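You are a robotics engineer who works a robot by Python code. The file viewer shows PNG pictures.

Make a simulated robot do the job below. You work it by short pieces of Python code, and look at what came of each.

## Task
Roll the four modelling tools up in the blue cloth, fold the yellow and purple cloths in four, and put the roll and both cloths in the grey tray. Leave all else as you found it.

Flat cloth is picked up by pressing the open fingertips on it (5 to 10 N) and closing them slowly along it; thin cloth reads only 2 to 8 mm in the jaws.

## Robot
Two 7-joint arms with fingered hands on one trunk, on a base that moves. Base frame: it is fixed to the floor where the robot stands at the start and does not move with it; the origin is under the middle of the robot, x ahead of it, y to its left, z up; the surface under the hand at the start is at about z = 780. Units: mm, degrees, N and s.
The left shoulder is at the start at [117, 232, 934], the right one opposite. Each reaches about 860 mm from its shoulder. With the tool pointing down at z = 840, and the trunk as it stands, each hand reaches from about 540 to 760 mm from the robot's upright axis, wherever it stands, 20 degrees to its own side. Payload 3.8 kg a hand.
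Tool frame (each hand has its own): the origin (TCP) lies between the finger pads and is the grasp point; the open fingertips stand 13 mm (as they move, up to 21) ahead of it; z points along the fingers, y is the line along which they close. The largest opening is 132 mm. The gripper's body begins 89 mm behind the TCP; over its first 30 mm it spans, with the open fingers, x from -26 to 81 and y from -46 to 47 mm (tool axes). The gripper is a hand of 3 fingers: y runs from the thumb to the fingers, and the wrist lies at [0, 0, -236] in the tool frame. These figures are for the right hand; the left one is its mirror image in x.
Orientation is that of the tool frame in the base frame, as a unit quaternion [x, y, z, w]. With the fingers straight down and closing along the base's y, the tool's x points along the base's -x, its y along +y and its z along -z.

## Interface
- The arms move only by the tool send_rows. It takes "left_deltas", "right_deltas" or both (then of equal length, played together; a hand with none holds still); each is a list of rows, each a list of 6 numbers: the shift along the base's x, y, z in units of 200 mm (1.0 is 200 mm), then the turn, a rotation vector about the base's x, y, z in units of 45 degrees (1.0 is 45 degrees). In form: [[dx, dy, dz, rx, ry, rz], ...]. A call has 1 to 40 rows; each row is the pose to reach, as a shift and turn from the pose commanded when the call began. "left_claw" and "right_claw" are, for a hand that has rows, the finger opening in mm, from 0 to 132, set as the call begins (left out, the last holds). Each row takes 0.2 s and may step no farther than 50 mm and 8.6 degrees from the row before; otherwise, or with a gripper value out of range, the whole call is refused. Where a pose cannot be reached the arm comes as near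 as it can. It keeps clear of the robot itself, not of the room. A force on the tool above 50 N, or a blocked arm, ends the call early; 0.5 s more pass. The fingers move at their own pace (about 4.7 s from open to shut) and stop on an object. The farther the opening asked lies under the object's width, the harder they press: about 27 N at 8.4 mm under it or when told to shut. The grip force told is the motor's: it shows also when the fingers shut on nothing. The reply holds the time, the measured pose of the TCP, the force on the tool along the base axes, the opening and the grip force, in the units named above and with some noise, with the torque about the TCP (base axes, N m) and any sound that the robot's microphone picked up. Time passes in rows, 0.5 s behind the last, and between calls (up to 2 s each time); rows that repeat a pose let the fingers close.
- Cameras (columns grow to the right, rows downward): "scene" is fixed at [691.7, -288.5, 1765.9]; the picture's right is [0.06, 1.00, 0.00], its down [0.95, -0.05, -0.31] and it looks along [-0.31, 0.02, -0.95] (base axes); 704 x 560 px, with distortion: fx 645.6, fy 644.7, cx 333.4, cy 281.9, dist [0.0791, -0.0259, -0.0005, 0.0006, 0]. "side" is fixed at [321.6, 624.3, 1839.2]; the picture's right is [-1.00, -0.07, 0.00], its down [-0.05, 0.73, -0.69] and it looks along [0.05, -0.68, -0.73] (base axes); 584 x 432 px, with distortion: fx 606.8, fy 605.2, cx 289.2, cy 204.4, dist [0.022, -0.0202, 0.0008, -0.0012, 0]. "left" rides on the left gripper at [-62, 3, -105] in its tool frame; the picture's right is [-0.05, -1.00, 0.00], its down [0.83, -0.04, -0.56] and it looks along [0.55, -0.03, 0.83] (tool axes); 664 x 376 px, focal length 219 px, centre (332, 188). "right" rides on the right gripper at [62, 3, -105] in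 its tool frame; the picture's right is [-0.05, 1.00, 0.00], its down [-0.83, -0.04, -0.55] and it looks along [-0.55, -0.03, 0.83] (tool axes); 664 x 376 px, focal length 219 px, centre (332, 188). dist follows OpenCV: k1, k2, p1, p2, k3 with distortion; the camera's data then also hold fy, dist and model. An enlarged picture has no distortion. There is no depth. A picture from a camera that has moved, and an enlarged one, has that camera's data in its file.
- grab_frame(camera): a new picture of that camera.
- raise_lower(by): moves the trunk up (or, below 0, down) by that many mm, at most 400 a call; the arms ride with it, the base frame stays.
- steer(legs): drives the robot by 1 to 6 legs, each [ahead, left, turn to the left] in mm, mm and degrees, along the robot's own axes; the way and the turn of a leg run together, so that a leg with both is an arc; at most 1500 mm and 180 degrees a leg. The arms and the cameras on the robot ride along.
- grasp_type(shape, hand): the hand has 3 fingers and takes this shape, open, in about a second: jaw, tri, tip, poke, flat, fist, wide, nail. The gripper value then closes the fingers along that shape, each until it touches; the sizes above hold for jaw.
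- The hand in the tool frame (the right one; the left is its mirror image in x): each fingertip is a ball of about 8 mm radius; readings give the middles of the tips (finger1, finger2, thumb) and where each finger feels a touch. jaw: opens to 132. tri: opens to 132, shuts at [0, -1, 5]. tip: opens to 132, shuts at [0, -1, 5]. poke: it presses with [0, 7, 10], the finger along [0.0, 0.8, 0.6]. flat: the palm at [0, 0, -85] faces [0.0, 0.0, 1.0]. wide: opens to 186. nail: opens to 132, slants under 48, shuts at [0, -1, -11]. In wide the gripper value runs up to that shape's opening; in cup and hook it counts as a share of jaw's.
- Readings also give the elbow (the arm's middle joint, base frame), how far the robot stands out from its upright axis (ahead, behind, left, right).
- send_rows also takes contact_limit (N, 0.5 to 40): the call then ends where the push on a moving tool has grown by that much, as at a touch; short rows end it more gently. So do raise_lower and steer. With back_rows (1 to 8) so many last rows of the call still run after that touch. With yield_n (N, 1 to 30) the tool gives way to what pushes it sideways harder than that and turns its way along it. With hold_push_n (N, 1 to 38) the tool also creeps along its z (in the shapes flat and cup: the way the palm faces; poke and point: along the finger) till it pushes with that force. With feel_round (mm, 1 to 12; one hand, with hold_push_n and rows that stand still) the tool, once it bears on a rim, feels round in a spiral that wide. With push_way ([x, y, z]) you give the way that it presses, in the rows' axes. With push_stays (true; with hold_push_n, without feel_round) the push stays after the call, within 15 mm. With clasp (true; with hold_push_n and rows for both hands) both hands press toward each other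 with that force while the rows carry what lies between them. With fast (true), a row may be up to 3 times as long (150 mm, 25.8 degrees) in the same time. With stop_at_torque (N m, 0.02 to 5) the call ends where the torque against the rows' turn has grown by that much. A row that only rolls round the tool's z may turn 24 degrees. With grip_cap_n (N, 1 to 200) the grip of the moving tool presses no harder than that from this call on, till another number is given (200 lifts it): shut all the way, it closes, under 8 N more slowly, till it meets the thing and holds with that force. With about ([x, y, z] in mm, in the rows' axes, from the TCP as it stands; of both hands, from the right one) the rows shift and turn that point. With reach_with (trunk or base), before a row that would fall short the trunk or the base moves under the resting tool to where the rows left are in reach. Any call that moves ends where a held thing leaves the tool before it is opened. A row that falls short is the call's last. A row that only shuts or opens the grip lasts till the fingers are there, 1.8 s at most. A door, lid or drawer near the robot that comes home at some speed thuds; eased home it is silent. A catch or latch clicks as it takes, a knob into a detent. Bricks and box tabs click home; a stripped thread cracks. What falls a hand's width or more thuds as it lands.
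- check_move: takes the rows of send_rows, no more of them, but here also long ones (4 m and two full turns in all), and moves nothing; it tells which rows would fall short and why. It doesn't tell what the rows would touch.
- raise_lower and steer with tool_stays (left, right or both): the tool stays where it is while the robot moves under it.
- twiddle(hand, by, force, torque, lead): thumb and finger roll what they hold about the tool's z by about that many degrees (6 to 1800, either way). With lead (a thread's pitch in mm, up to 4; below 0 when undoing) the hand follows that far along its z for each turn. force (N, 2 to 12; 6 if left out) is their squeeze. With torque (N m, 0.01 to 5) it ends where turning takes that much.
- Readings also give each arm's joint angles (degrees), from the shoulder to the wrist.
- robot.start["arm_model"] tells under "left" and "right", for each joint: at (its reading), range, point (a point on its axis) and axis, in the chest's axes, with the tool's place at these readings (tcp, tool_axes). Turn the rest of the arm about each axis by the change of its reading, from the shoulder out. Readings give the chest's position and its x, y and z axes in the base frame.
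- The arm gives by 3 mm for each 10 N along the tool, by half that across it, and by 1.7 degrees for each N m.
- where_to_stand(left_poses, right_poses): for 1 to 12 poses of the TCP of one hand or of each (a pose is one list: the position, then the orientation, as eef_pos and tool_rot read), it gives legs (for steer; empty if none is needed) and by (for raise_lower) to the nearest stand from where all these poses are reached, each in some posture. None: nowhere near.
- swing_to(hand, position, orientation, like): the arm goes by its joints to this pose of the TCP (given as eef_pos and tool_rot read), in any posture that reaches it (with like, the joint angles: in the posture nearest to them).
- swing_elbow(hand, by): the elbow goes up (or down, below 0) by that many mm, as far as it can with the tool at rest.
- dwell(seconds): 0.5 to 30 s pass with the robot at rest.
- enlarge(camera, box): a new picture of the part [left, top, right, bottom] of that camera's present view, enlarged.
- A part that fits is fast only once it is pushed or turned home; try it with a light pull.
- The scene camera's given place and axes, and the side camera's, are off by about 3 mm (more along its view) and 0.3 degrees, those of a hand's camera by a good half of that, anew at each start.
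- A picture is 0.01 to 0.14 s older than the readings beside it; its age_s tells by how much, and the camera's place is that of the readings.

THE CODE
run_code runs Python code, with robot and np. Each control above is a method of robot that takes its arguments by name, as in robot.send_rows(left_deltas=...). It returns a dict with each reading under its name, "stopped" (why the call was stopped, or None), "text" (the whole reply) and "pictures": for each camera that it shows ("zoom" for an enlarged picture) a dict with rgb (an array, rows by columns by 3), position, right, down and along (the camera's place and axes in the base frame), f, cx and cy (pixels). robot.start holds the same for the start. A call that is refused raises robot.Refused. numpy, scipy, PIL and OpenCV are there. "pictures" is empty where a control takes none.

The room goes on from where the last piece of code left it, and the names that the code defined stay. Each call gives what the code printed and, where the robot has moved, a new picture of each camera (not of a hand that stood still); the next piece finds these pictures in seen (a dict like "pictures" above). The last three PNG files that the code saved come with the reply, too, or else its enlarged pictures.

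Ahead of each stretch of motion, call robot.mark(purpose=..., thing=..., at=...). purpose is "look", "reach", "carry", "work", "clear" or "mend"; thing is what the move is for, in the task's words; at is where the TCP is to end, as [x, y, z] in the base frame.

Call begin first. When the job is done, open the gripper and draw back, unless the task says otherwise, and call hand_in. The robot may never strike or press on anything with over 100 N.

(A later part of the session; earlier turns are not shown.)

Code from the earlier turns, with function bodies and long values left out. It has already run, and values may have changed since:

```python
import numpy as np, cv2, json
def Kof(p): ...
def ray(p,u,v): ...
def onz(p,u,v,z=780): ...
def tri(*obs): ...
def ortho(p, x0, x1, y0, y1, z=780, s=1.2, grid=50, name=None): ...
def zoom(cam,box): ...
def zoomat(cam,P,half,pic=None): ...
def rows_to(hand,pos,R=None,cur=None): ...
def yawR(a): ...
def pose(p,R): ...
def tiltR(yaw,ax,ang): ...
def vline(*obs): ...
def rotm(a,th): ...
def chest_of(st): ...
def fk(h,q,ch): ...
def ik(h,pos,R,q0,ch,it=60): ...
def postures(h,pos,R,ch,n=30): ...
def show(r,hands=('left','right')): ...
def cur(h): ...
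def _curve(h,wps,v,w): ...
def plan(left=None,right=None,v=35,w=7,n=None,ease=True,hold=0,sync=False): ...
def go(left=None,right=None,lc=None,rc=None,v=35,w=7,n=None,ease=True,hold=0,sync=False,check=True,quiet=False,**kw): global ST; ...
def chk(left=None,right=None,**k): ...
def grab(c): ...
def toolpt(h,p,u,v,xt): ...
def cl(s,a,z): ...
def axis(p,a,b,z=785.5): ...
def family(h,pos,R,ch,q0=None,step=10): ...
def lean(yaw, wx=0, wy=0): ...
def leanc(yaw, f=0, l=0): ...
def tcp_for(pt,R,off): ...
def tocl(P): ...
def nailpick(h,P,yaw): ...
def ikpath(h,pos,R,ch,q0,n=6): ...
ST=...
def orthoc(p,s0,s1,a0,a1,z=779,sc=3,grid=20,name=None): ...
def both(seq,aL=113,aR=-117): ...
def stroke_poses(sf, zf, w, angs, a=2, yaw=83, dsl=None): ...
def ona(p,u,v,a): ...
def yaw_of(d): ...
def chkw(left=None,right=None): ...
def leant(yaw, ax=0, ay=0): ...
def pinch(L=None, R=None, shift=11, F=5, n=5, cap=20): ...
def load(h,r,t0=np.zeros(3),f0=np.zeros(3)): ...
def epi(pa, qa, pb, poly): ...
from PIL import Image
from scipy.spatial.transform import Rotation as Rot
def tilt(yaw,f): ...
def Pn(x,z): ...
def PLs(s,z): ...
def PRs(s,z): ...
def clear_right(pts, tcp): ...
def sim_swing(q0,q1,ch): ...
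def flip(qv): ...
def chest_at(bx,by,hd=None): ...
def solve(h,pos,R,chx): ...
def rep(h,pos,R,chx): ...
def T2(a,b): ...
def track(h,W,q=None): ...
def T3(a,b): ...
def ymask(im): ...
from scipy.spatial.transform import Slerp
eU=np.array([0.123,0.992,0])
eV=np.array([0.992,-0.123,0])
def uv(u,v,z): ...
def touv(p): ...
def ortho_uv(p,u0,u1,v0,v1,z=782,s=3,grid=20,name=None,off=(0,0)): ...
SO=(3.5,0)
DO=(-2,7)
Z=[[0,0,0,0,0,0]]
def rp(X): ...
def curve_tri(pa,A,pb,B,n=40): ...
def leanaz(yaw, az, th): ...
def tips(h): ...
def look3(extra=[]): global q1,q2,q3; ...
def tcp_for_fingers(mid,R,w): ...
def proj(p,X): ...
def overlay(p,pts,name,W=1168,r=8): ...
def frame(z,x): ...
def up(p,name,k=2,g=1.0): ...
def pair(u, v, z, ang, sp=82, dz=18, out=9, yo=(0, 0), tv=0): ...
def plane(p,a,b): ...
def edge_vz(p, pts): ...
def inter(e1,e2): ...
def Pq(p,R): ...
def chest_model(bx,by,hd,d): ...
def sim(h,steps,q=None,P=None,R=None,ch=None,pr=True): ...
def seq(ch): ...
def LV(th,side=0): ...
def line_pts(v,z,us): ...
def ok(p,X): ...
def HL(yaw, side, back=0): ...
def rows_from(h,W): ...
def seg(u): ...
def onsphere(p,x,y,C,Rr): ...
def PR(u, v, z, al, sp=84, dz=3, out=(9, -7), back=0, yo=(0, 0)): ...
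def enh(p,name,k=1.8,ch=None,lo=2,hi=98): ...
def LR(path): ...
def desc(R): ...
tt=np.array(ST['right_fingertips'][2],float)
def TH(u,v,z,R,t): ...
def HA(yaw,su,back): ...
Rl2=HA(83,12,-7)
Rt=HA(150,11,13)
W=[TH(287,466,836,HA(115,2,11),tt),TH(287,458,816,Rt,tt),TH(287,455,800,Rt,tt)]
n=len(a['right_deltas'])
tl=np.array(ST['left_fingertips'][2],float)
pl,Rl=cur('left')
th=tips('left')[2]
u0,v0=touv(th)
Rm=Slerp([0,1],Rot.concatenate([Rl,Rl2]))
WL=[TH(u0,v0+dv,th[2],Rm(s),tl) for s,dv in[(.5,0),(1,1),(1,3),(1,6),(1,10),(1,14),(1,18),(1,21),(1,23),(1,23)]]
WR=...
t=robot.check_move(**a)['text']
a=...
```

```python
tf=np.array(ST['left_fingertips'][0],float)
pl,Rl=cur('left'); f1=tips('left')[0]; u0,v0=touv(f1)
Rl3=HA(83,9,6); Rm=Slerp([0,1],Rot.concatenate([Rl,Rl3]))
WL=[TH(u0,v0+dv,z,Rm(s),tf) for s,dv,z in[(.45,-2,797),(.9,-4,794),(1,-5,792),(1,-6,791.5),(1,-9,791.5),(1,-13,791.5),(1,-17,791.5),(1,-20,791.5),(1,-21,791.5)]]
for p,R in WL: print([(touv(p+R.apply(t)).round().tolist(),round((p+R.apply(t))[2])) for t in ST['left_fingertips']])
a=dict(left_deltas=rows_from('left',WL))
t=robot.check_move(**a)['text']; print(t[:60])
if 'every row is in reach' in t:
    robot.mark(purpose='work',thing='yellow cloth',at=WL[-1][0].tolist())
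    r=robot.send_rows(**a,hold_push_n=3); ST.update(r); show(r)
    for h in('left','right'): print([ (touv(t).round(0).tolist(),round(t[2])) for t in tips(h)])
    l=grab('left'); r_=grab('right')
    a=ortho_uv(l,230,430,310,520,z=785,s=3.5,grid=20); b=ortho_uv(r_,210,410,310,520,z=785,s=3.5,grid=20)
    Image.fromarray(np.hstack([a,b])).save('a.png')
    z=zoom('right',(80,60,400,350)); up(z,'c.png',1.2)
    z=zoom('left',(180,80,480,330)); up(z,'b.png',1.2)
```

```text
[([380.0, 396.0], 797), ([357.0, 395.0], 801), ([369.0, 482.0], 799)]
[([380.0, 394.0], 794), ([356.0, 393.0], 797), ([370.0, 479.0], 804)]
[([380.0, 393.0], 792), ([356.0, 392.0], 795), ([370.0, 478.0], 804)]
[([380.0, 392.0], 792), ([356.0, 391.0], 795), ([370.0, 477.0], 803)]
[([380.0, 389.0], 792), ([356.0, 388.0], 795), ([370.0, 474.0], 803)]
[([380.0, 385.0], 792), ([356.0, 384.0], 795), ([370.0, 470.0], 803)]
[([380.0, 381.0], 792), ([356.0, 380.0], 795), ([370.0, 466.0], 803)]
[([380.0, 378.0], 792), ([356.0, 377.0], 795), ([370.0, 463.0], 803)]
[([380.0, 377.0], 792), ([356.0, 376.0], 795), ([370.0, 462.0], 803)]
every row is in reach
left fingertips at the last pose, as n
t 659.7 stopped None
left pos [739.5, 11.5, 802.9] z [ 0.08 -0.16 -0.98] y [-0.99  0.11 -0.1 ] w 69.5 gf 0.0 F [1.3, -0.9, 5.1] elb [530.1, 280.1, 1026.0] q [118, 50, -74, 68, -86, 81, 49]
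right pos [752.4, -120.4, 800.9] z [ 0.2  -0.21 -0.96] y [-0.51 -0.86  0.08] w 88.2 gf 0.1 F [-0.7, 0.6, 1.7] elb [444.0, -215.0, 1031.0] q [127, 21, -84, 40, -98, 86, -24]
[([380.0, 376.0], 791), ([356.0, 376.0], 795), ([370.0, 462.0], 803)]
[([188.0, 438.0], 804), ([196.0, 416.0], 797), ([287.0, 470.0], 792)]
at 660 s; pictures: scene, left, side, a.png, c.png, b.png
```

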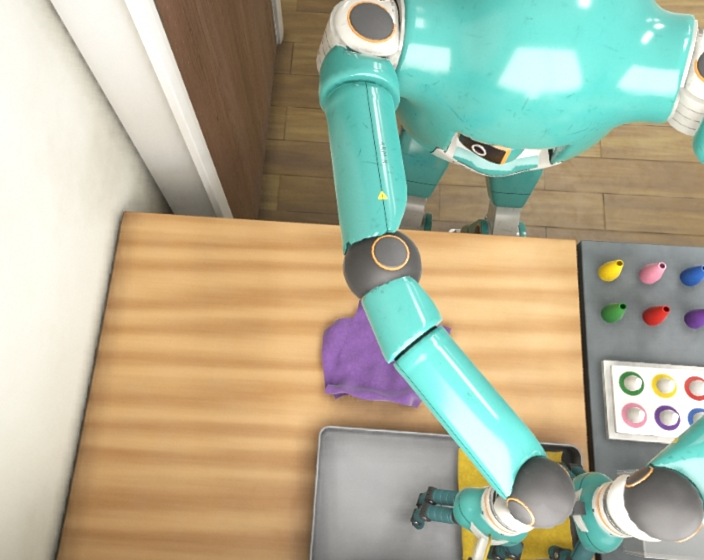

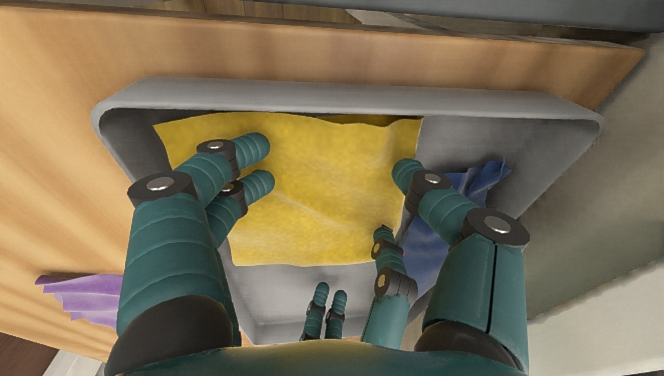

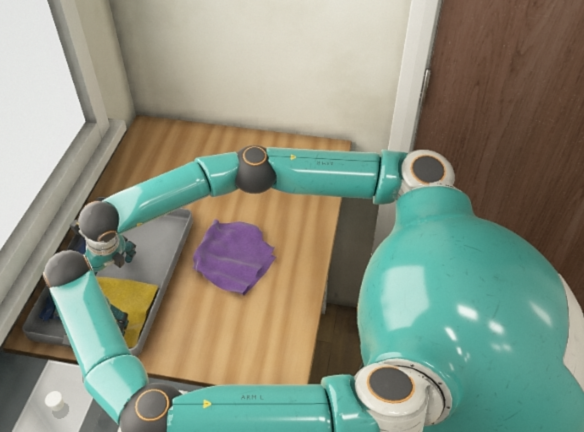

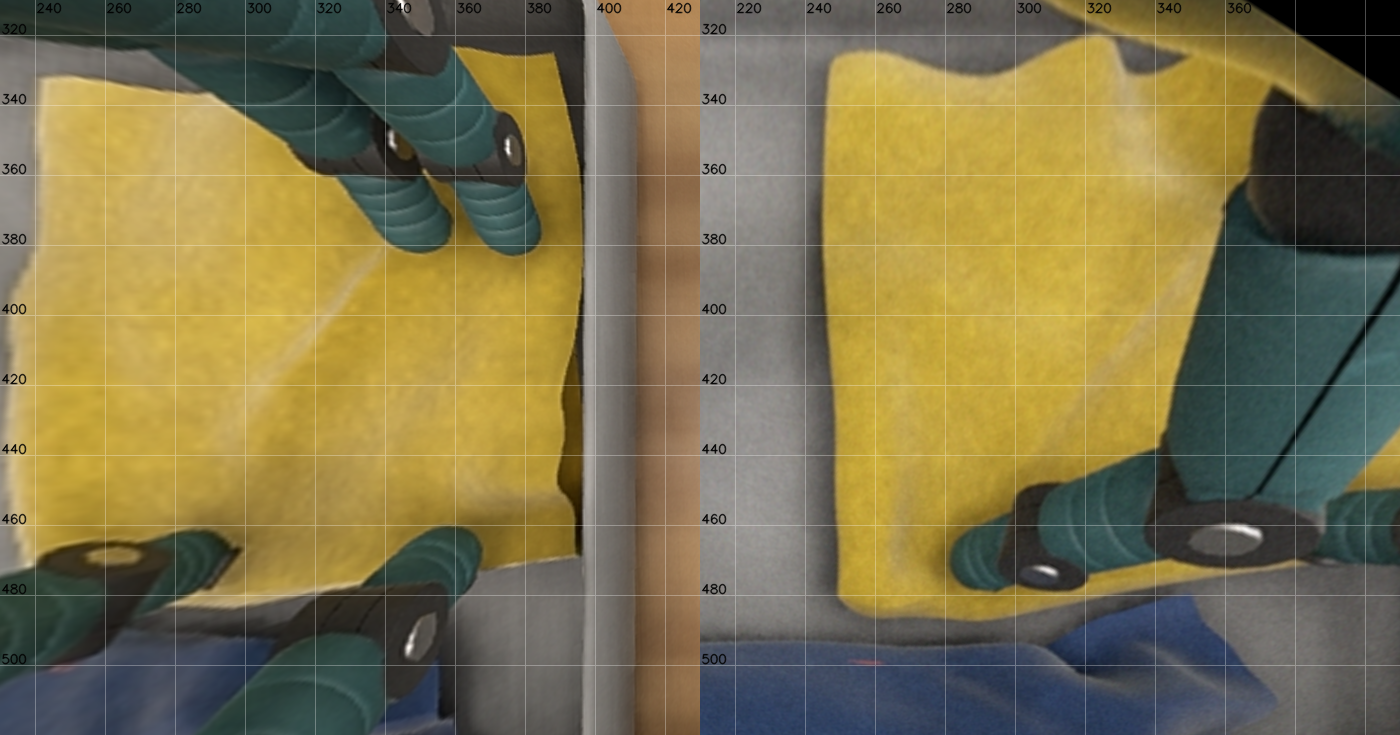

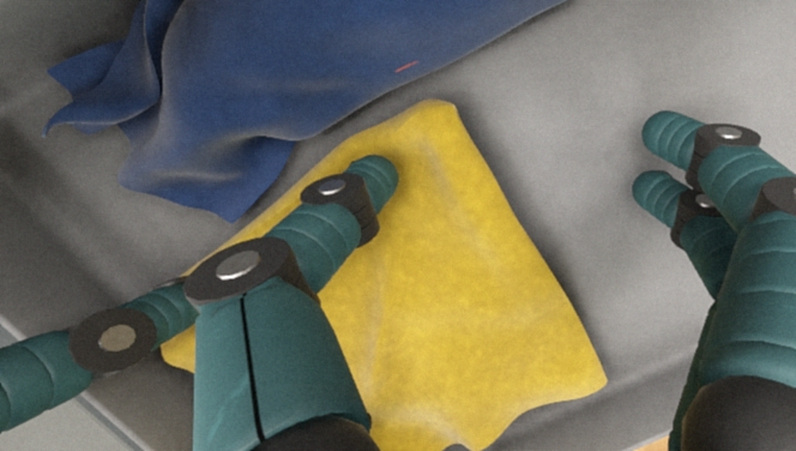

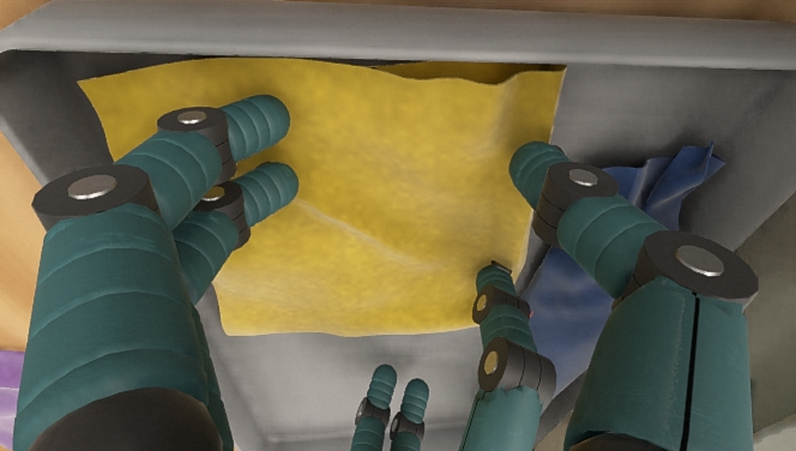

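```python
z=zoom('side',(175,205,295,305)); up(z,'a.png',1.5)
ortho_uv(z,0,270,70,320,z=783,s=3.6,grid=20,name='b.png',off=DO)
z2=zoom('scene',(300,280,470,420)); ortho_uv(z2,0,270,70,320,z=783,s=3.6,grid=20,name='c.png',off=SO)
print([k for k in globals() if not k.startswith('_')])
```

```text
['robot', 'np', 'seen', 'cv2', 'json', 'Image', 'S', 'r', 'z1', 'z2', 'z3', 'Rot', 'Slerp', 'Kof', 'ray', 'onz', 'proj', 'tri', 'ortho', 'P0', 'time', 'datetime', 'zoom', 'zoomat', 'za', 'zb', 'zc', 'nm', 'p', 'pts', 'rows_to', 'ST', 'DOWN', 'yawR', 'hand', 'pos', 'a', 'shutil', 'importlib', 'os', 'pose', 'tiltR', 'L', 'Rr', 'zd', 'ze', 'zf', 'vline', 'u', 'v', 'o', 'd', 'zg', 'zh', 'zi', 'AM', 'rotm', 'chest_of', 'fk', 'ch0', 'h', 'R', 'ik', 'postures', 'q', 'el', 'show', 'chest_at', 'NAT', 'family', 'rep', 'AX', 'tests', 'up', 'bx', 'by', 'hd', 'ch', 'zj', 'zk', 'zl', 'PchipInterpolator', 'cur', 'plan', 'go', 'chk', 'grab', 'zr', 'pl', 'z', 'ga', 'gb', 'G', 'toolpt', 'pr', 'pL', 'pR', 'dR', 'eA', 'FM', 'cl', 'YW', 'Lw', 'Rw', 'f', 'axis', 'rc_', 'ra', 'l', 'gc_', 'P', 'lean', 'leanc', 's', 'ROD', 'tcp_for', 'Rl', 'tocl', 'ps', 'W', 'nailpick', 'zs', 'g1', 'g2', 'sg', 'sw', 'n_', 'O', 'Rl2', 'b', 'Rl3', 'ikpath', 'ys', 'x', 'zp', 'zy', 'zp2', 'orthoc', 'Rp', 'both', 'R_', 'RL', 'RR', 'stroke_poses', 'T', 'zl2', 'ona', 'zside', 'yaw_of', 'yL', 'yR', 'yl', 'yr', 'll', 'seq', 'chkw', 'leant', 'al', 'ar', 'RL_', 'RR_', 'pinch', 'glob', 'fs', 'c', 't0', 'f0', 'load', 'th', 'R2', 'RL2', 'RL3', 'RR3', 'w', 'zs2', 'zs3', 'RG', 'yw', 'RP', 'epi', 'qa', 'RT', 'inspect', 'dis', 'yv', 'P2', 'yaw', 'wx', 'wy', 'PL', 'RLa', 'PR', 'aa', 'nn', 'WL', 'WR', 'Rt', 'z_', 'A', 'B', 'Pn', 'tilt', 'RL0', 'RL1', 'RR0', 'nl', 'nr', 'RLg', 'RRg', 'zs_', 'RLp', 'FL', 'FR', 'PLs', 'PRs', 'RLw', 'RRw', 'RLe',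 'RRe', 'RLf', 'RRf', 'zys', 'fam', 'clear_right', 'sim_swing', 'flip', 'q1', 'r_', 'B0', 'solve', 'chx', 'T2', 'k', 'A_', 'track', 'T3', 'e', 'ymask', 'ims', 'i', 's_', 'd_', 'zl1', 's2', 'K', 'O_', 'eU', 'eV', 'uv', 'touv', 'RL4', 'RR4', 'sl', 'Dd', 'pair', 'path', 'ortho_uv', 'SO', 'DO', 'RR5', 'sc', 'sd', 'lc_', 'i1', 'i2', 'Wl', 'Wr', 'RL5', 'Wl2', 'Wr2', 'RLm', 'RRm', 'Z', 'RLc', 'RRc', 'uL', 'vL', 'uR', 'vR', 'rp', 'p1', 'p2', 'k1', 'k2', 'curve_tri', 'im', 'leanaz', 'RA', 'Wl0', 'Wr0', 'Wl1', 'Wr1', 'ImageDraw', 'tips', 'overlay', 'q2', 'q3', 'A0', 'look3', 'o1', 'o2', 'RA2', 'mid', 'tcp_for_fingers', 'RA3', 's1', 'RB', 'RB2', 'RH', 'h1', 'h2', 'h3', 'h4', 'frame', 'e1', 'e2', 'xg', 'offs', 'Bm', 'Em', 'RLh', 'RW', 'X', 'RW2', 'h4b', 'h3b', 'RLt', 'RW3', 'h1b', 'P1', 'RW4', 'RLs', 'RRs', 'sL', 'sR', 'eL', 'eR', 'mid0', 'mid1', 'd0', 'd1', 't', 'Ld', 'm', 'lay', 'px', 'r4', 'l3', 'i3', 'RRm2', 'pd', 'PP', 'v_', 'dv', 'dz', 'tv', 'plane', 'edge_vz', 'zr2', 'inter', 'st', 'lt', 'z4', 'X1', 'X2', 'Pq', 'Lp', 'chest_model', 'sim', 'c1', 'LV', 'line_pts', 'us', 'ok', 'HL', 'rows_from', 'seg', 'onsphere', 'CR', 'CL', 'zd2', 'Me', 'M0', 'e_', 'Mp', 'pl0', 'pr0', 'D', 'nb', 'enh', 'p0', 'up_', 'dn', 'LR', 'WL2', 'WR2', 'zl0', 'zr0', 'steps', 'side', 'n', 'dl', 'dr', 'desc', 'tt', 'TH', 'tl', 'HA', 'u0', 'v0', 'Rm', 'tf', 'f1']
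at 660 s; pictures: a.png, b.png, c.png
```

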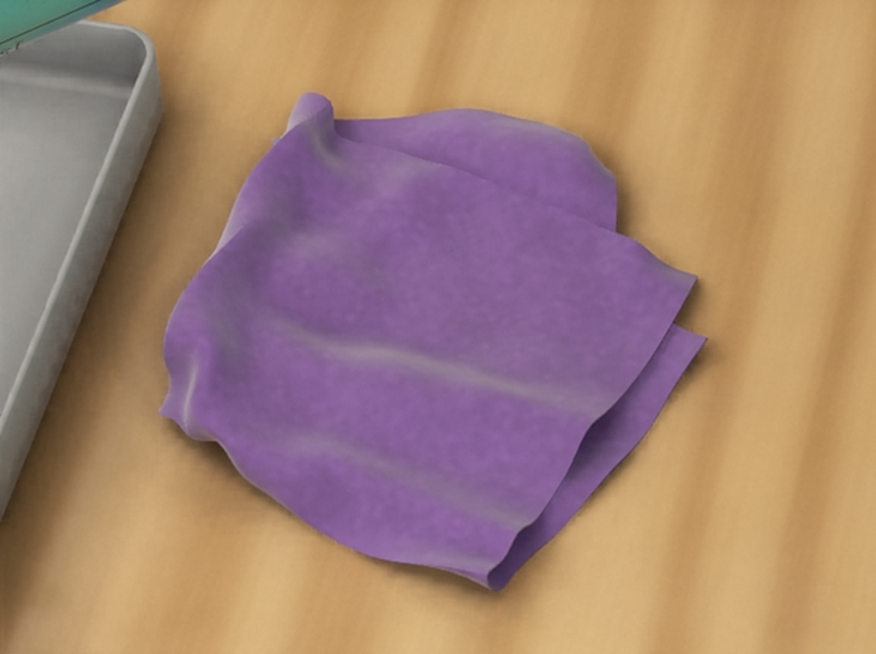

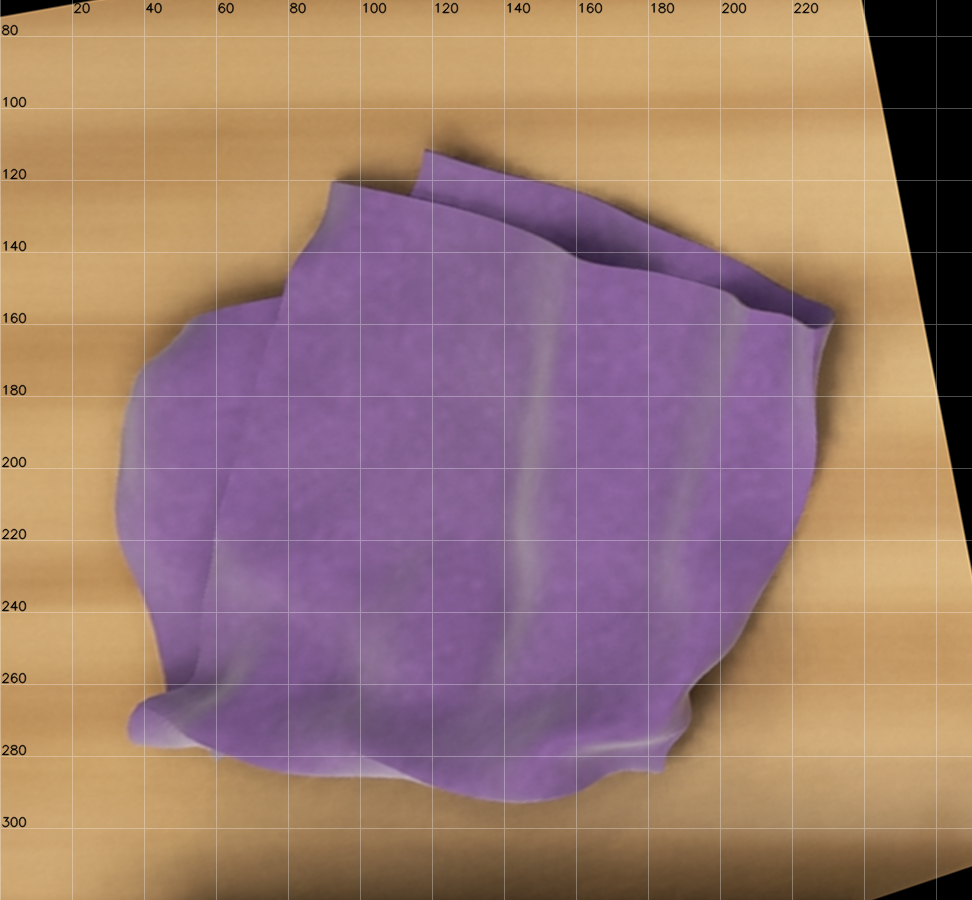

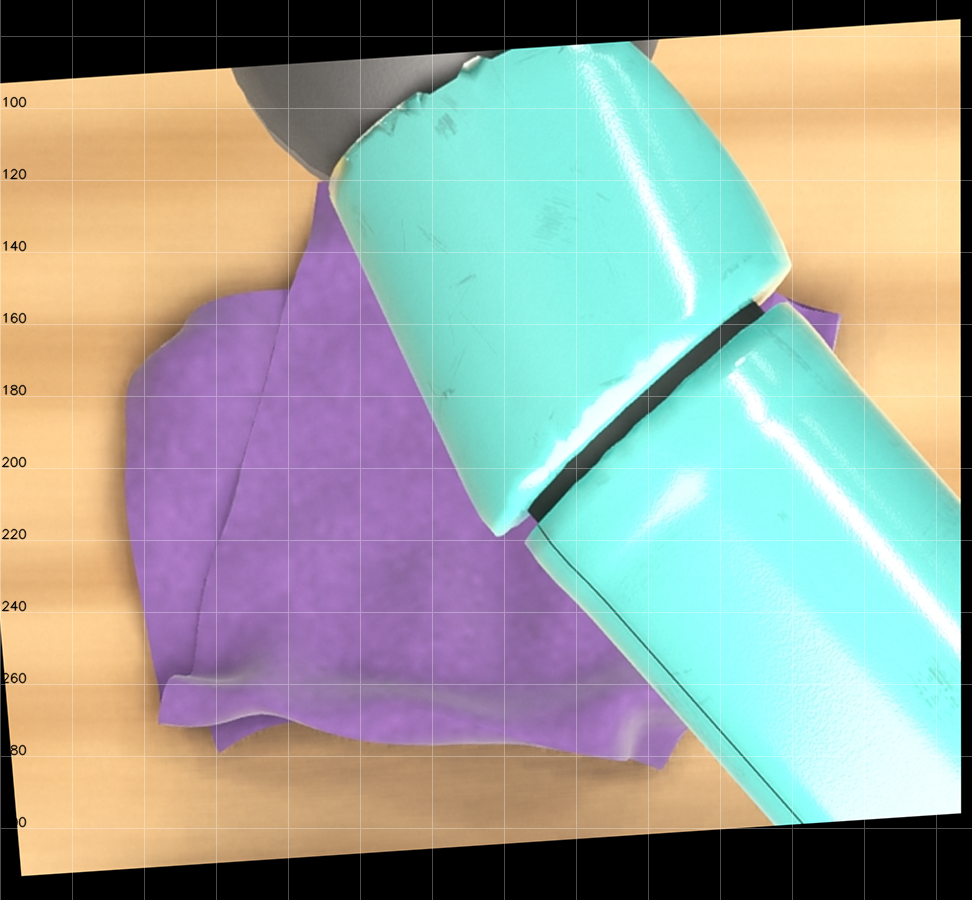

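```python
pl,Rl=cur('left'); pr,Rr=cur('right')
WL=[(pl+[0,0,22],Rl),(uv(345,400,865),HA(83,10,6)),(uv(200,320,885),HA(83,10,2)),(uv(56,266,850),HA(83,10,0))]
WR=[(pr+[0,0,22],Rr),(uv(205,425,865),HA(140,4,10)),(uv(60,350,880),HA(115,-4,4)),(uv(-60,288,840),HA(92,-8,0))]
track('left',WL+[(uv(52,266,798),HA(83,8,0))]); track('right',WR); chkw(WL,WR)
```

```text
l [740.  12. 825.] err 0.0 [120, 50, -74, 67, -85, 83, 49] elb [ 529.  279. 1037.] 
l [718. -11. 865.] err 0.2 [123, 50, -73, 71, -83, 86, 53] elb [ 527.  274. 1056.] 
l [ 621. -145.  885.] err 0.0 [130, 33, -73, 69, -81, 88, 69] elb [ 520.  176. 1071.] 
l [ 550. -281.  850.] err 0.1 [134, 7, -74, 45, -81, 86, 71] elb [ 462.   43. 1054.] 
l [ 549. -285.  798.] err 0.0 [130, 4, -77, 41, -83, 83, 69] elb [ 454.   30. 1027.] 
r [ 752. -120.  823.] err 0.0 [129, 21, -83, 39, -97, 88, -25] elb [ 442. -214. 1043.] clr 254
r [ 726. -153.  865.] err 0.0 [129, 35, -78, 54, -92, 91, -14] elb [ 432. -285. 1066.] clr 241
r [ 634. -288.  880.] err 0.0 [122, 65, -72, 80, -81, 93, 8] elb [ 353. -437. 1067.] clr 160
r [ 557. -399.  840.] err 0.0 [112, 84, -71, 88, -74, 89, 18] elb [ 264. -506. 1057.] clr 82
every row is in reach
at 660 s; pictures: scene, side
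```

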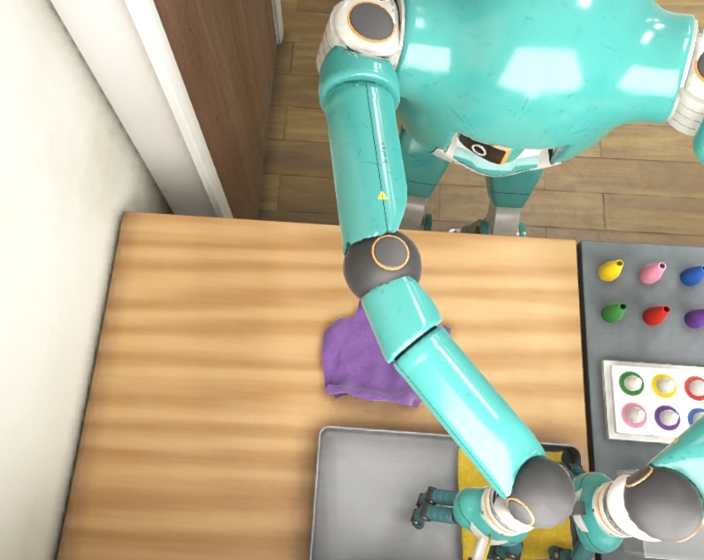

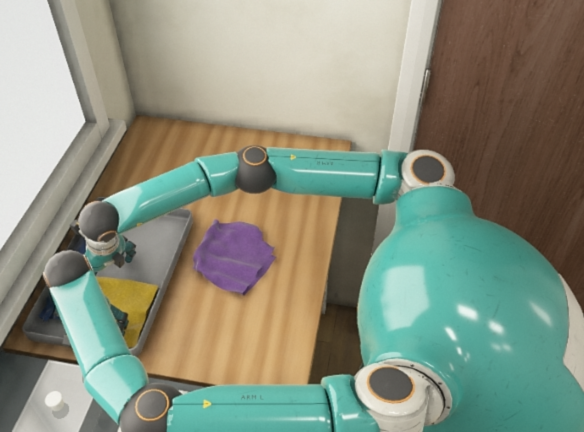

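```python
WR[-1]=(uv(-52,296,838),HA(92,-8,-3))
track('right',WR)
robot.mark(purpose='reach',thing='purple cloth',at=WL[-1][0].tolist())
r=go(WL,WR,lc=44,v=40,w=7.5,sync=True)
l=grab('left'); r_=grab('right')
z=zoom('right',(200,40,460,260)); up(z,'c.png',1.5); zr=z
z=zoom('left',(200,60,460,260)); up(z,'b.png',1.5); zl=z
z=zoom('scene',(430,420,610,560)); up(z,'a.png',1.2)
```

```text
r [ 752. -120.  823.] err 0.0 [129, 21, -83, 39, -97, 88, -25] elb [ 442. -214. 1043.] clr 254
r [ 726. -153.  865.] err 0.0 [129, 35, -78, 54, -92, 91, -14] elb [ 432. -285. 1066.] clr 241
r [ 634. -288.  880.] err 0.0 [122, 65, -72, 80, -81, 93, 8] elb [ 353. -437. 1067.] clr 160
r [ 566. -392.  838.] err 0.0 [113, 80, -72, 83, -74, 92, 17] elb [ 284. -495. 1053.] clr 98
t 662.8 stopped None
left pos [550.2, -280.6, 846.8] z [-0.02 -0.17 -0.98] y [-0.99  0.12 -0.  ] w 44.3 gf 0.0 F [-0.5, 0.2, -0.5] elb [464.0, 44.1, 1052.1] q [133, 8, -74, 46, -83, 86, 71]
right pos [566.3, -391.9, 836.6] z [-0.04  0.14 -0.99] y [-1.   -0.04  0.03] w 88.2 gf 0.1 F [-0.5, 0.5, -0.6] elb [285.0, -495.1, 1052.8] q [113, 80, -72, 83, -74, 92, 17]
  >> ["left joints allow a turn about the tool's z of: [240.0, -100.0]", "right joints allow a turn about the tool's z of: [160.0, -190.0]", 'stops so far: 2']
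at 663 s; pictures: scene, right, left, side, c.png, b.png, a.png
```

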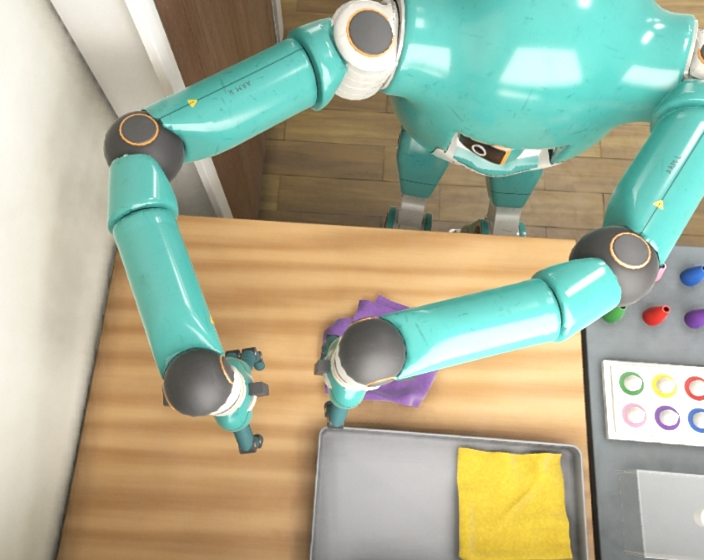

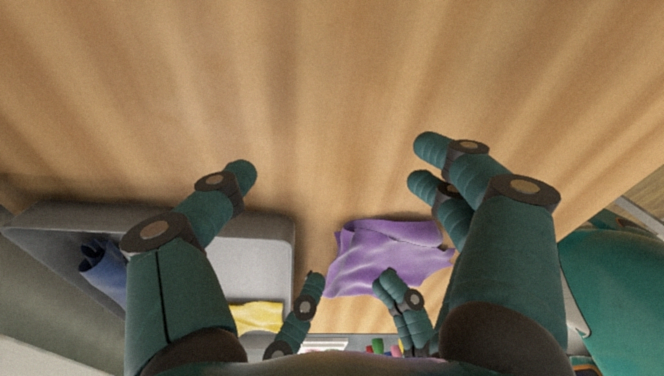

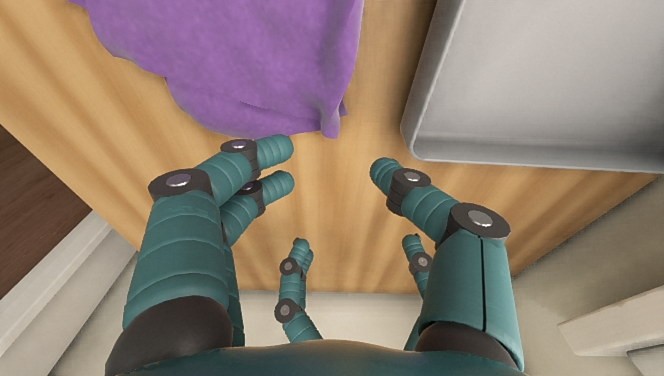

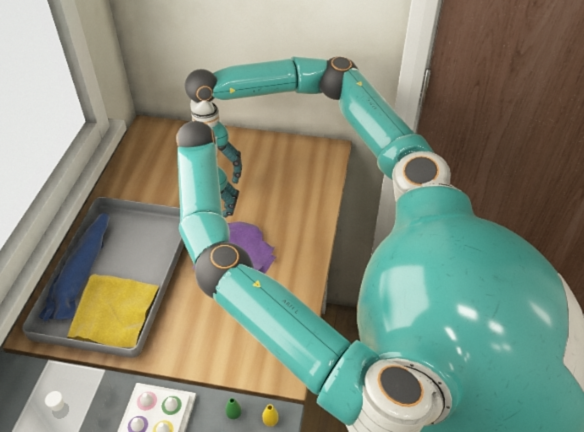

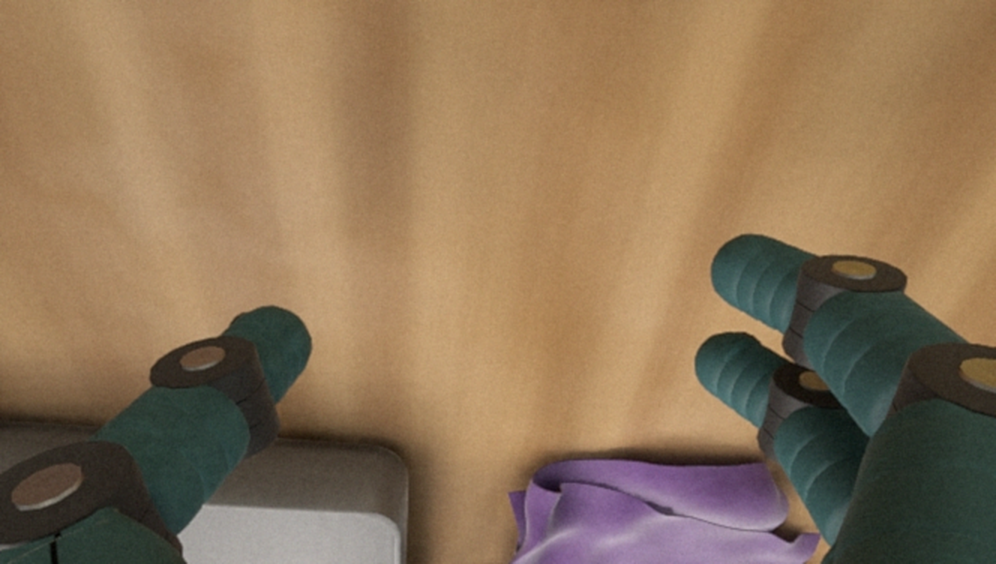

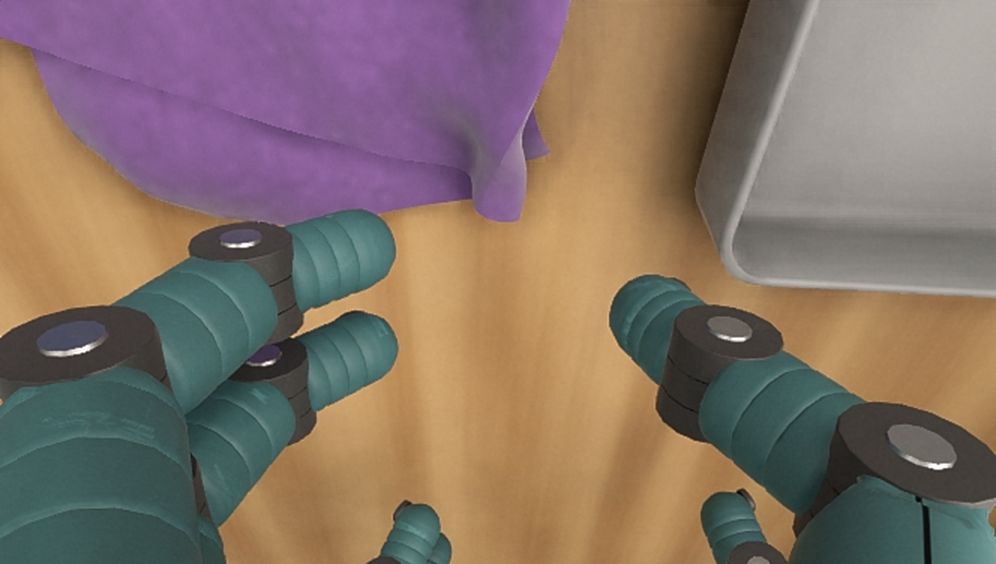

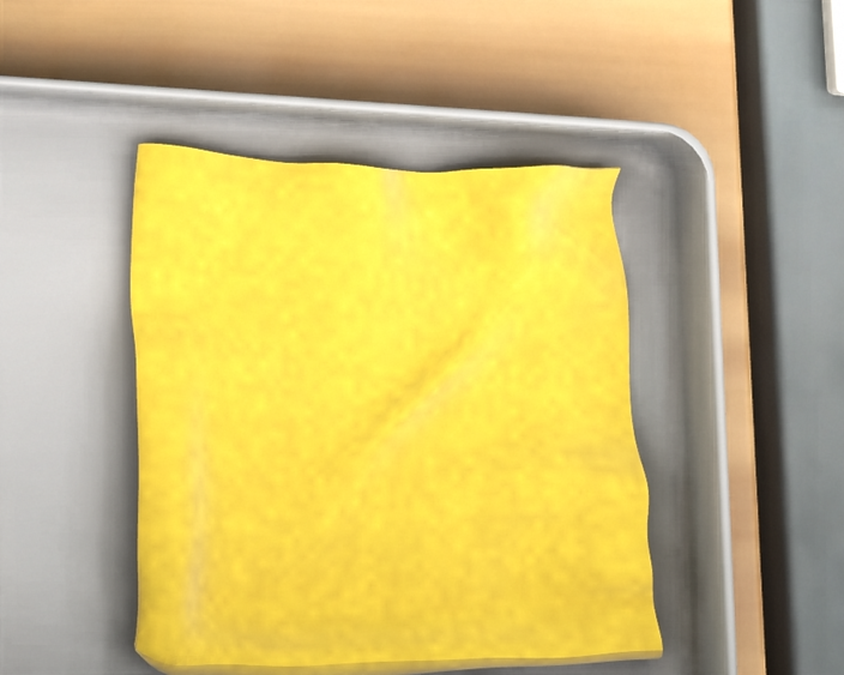

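```python
zr=zoom('right',(310,205,470,310)); up(zr,'c.png',1.6)
zl=zoom('left',(280,70,390,150)); up(zl,'b.png',1.6)
a=ortho_uv(l,20,140,200,320,z=782,s=6,grid=10); b=ortho_uv(l,20,140,200,320,z=795,s=6,grid=10)
Image.fromarray(np.hstack([a,b])).save('a.png')
print(zr['rgb'].shape,zl['rgb'].shape)
```

```text
(376, 664, 3) (376, 664, 3)
at 663 s; pictures: c.png, b.png, a.png
```

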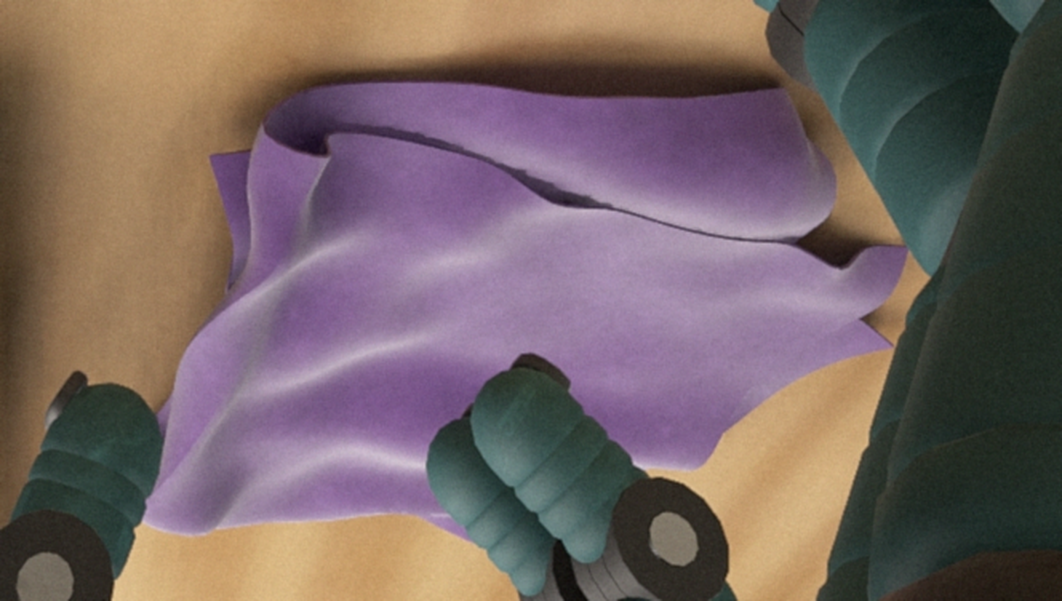

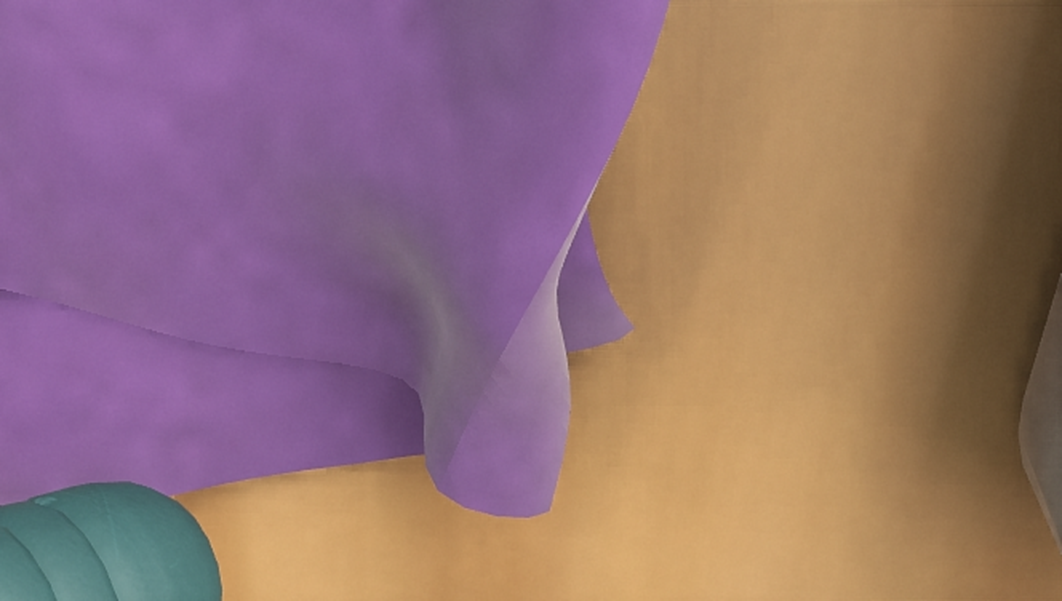

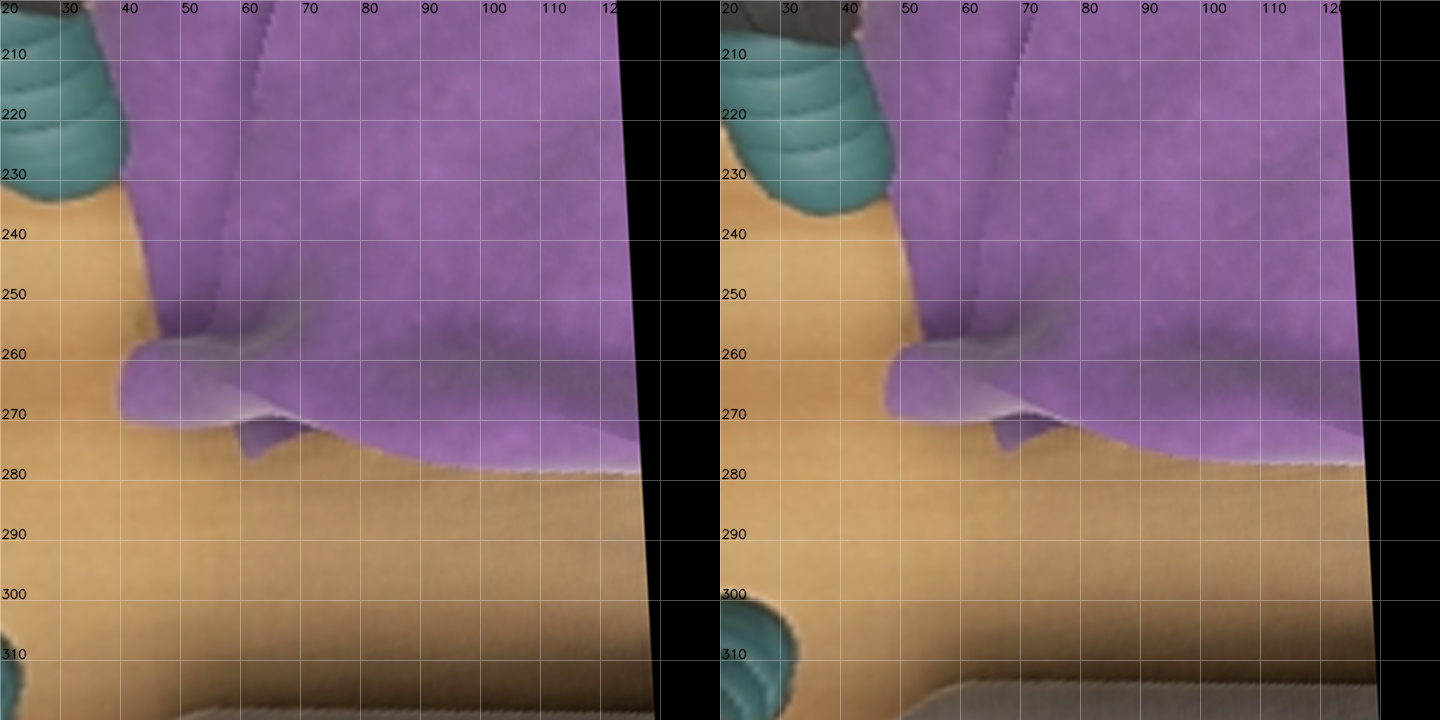

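```python
k=1.6
for nm,a,b in [('loop near top',(327,155),(445,490)),('loop far',(262,125),(550,512)),('loop top mid',(292,148),(495,516)),('bottom corner',(211,156),(633,327)),('L1 edge start',(335,133),(405,380))]:
    print(nm,rp(tri((zr,a[0]/k,a[1]/k),(zl,b[0]/k,b[1]/k))))
print(touv(onz(zl,633/k,327/k,781)),touv(onz(zr,211/k,156/k,781)))
```

```text
loop near top ([51.0, 259.0], np.float64(796.9), [0.3, 0.3])
loop far ([47.0, 270.0], np.float64(793.6), [0.4, 0.4])
loop top mid ([49.0, 265.0], np.float64(797.3), [0.6, 0.6])
bottom corner ([64.0, 277.0], np.float64(787.9), [0.3, 0.3])
L1 edge start ([57.0, 255.0], np.float64(786.9), [0.0, 0.0])
[ 61.06583714 277.23996355] [ 73.49843918 275.75094661]
at 663 s; pictures: none, as the robot has not moved
```

```python
Rg=HA(83,6,0)
W=[(uv(52,264,815),Rg),(uv(51,264,797),Rg)]
track('left',W)
robot.mark(purpose='reach',thing='purple cloth',at=W[-1][0].tolist())
r=go(W,None,lc=32,v=14,contact_limit=None) if False else go(W,None,lc=32,v=14)
print([ (touv(t).round(0).tolist(),round(t[2])) for t in tips('left')])
zr=zoom('right',(300,195,420,275)); up(zr,'c.png',1.6)
zl=zoom('left',(250,90,420,220)); up(zl,'b.png',1.6)
```

```text
l [ 547. -285.  815.] err 0.0 [132, 2, -76, 37, -84, 87, 68] elb [ 445.   19. 1037.] 
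l [ 547. -286.  797.] err 0.0 [131, 1, -77, 37, -84, 85, 68] elb [ 445.   19. 1027.] 
t 664.2 stopped None
left pos [546.8, -285.8, 797.4] z [-0.01 -0.11 -0.99] y [-0.99  0.12  0.  ] w 32.4 gf 0.1 F [-0.3, -0.1, -0.7] elb [446.1, 20.0, 1027.1] q [131, 1, -76, 38, -84, 85, 68]
  >> ["left joints allow a turn about the tool's z of: [240.0, -100.0]", 'stops so far: 2']
[([62.0, 240.0], 791), ([39.0, 240.0], 794), ([50.0, 289.0], 793)]
at 664 s; pictures: scene, left, side, c.png, b.png
```

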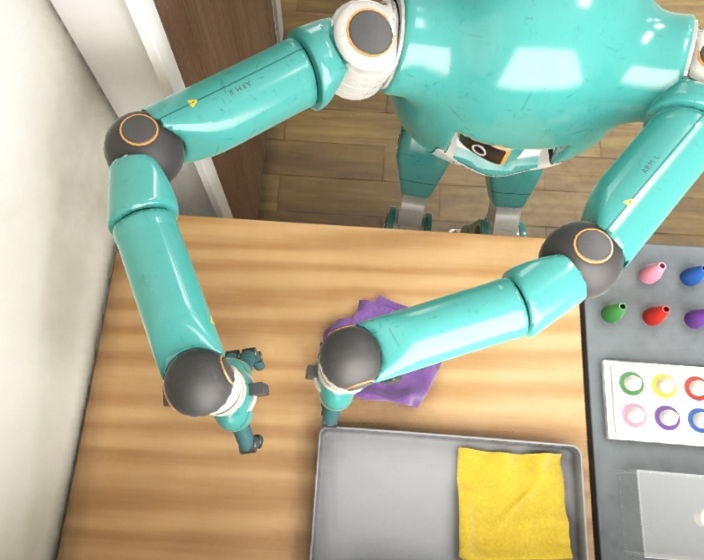

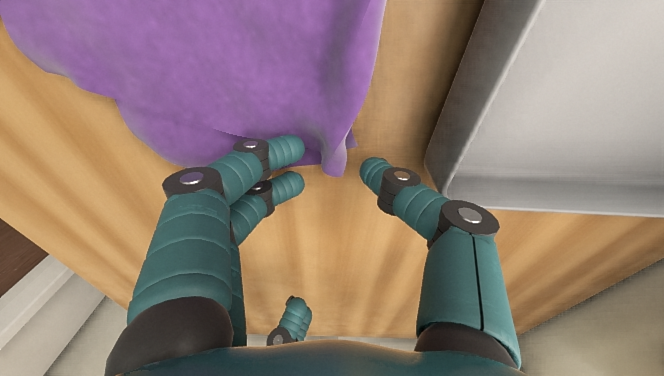

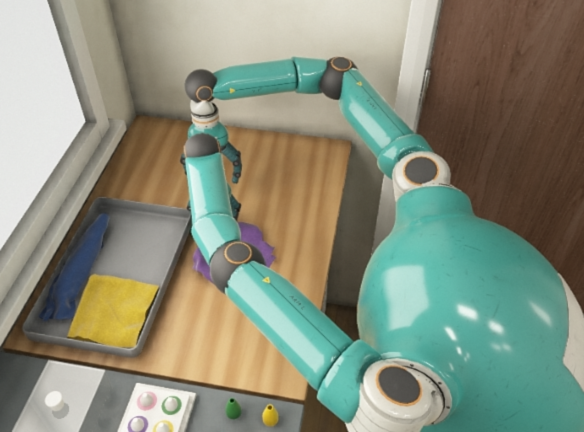

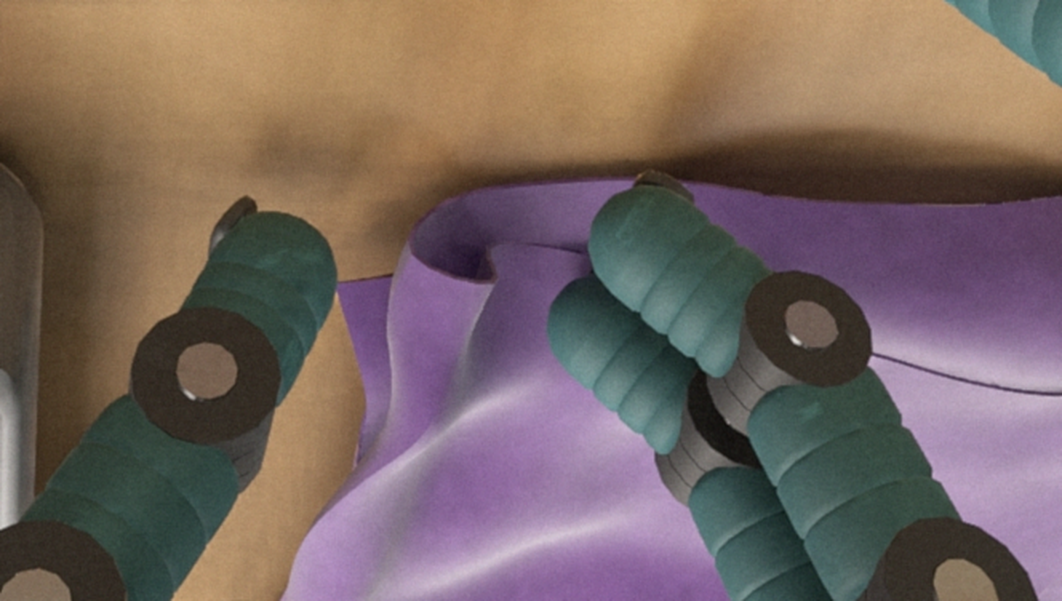

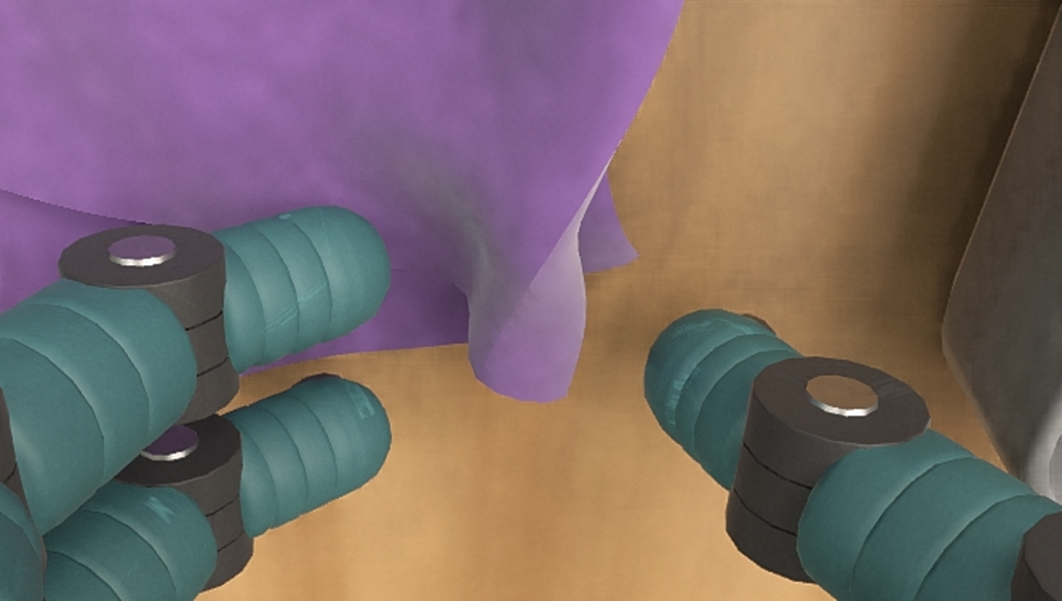

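```python
p,R=cur('left')
W=[(uv(52.5,264,796),Rg)]*9
robot.mark(purpose='reach',thing='purple cloth',at=W[-1][0].tolist())
r=robot.send_rows(left_deltas=rows_from('left',W),left_claw=0,grip_cap_n=20); ST.update(r); show(r,['left'])
print(ST['left_fingertips'])
zr=zoom('right',(300,195,420,275)); up(zr,'c.png',1.6)
zl=zoom('left',(250,90,420,220)); up(zl,'b.png',1.6)
```

```text
t 666.4 stopped None
left pos [547.0, -284.6, 796.5] z [-0.01 -0.11 -0.99] y [-0.99  0.12  0.  ] w 0.0 gf 14.6 F [-0.4, 0.0, 0.1] elb [446.8, 21.0, 1027.0] q [130, 2, -77, 38, -84, 85, 68]
[[-12.4, 5.0, 6.2], [12.1, 1.9, 5.2], [0.2, -7.4, 4.9]]
at 666 s; pictures: scene, left, side, c.png, b.png
```

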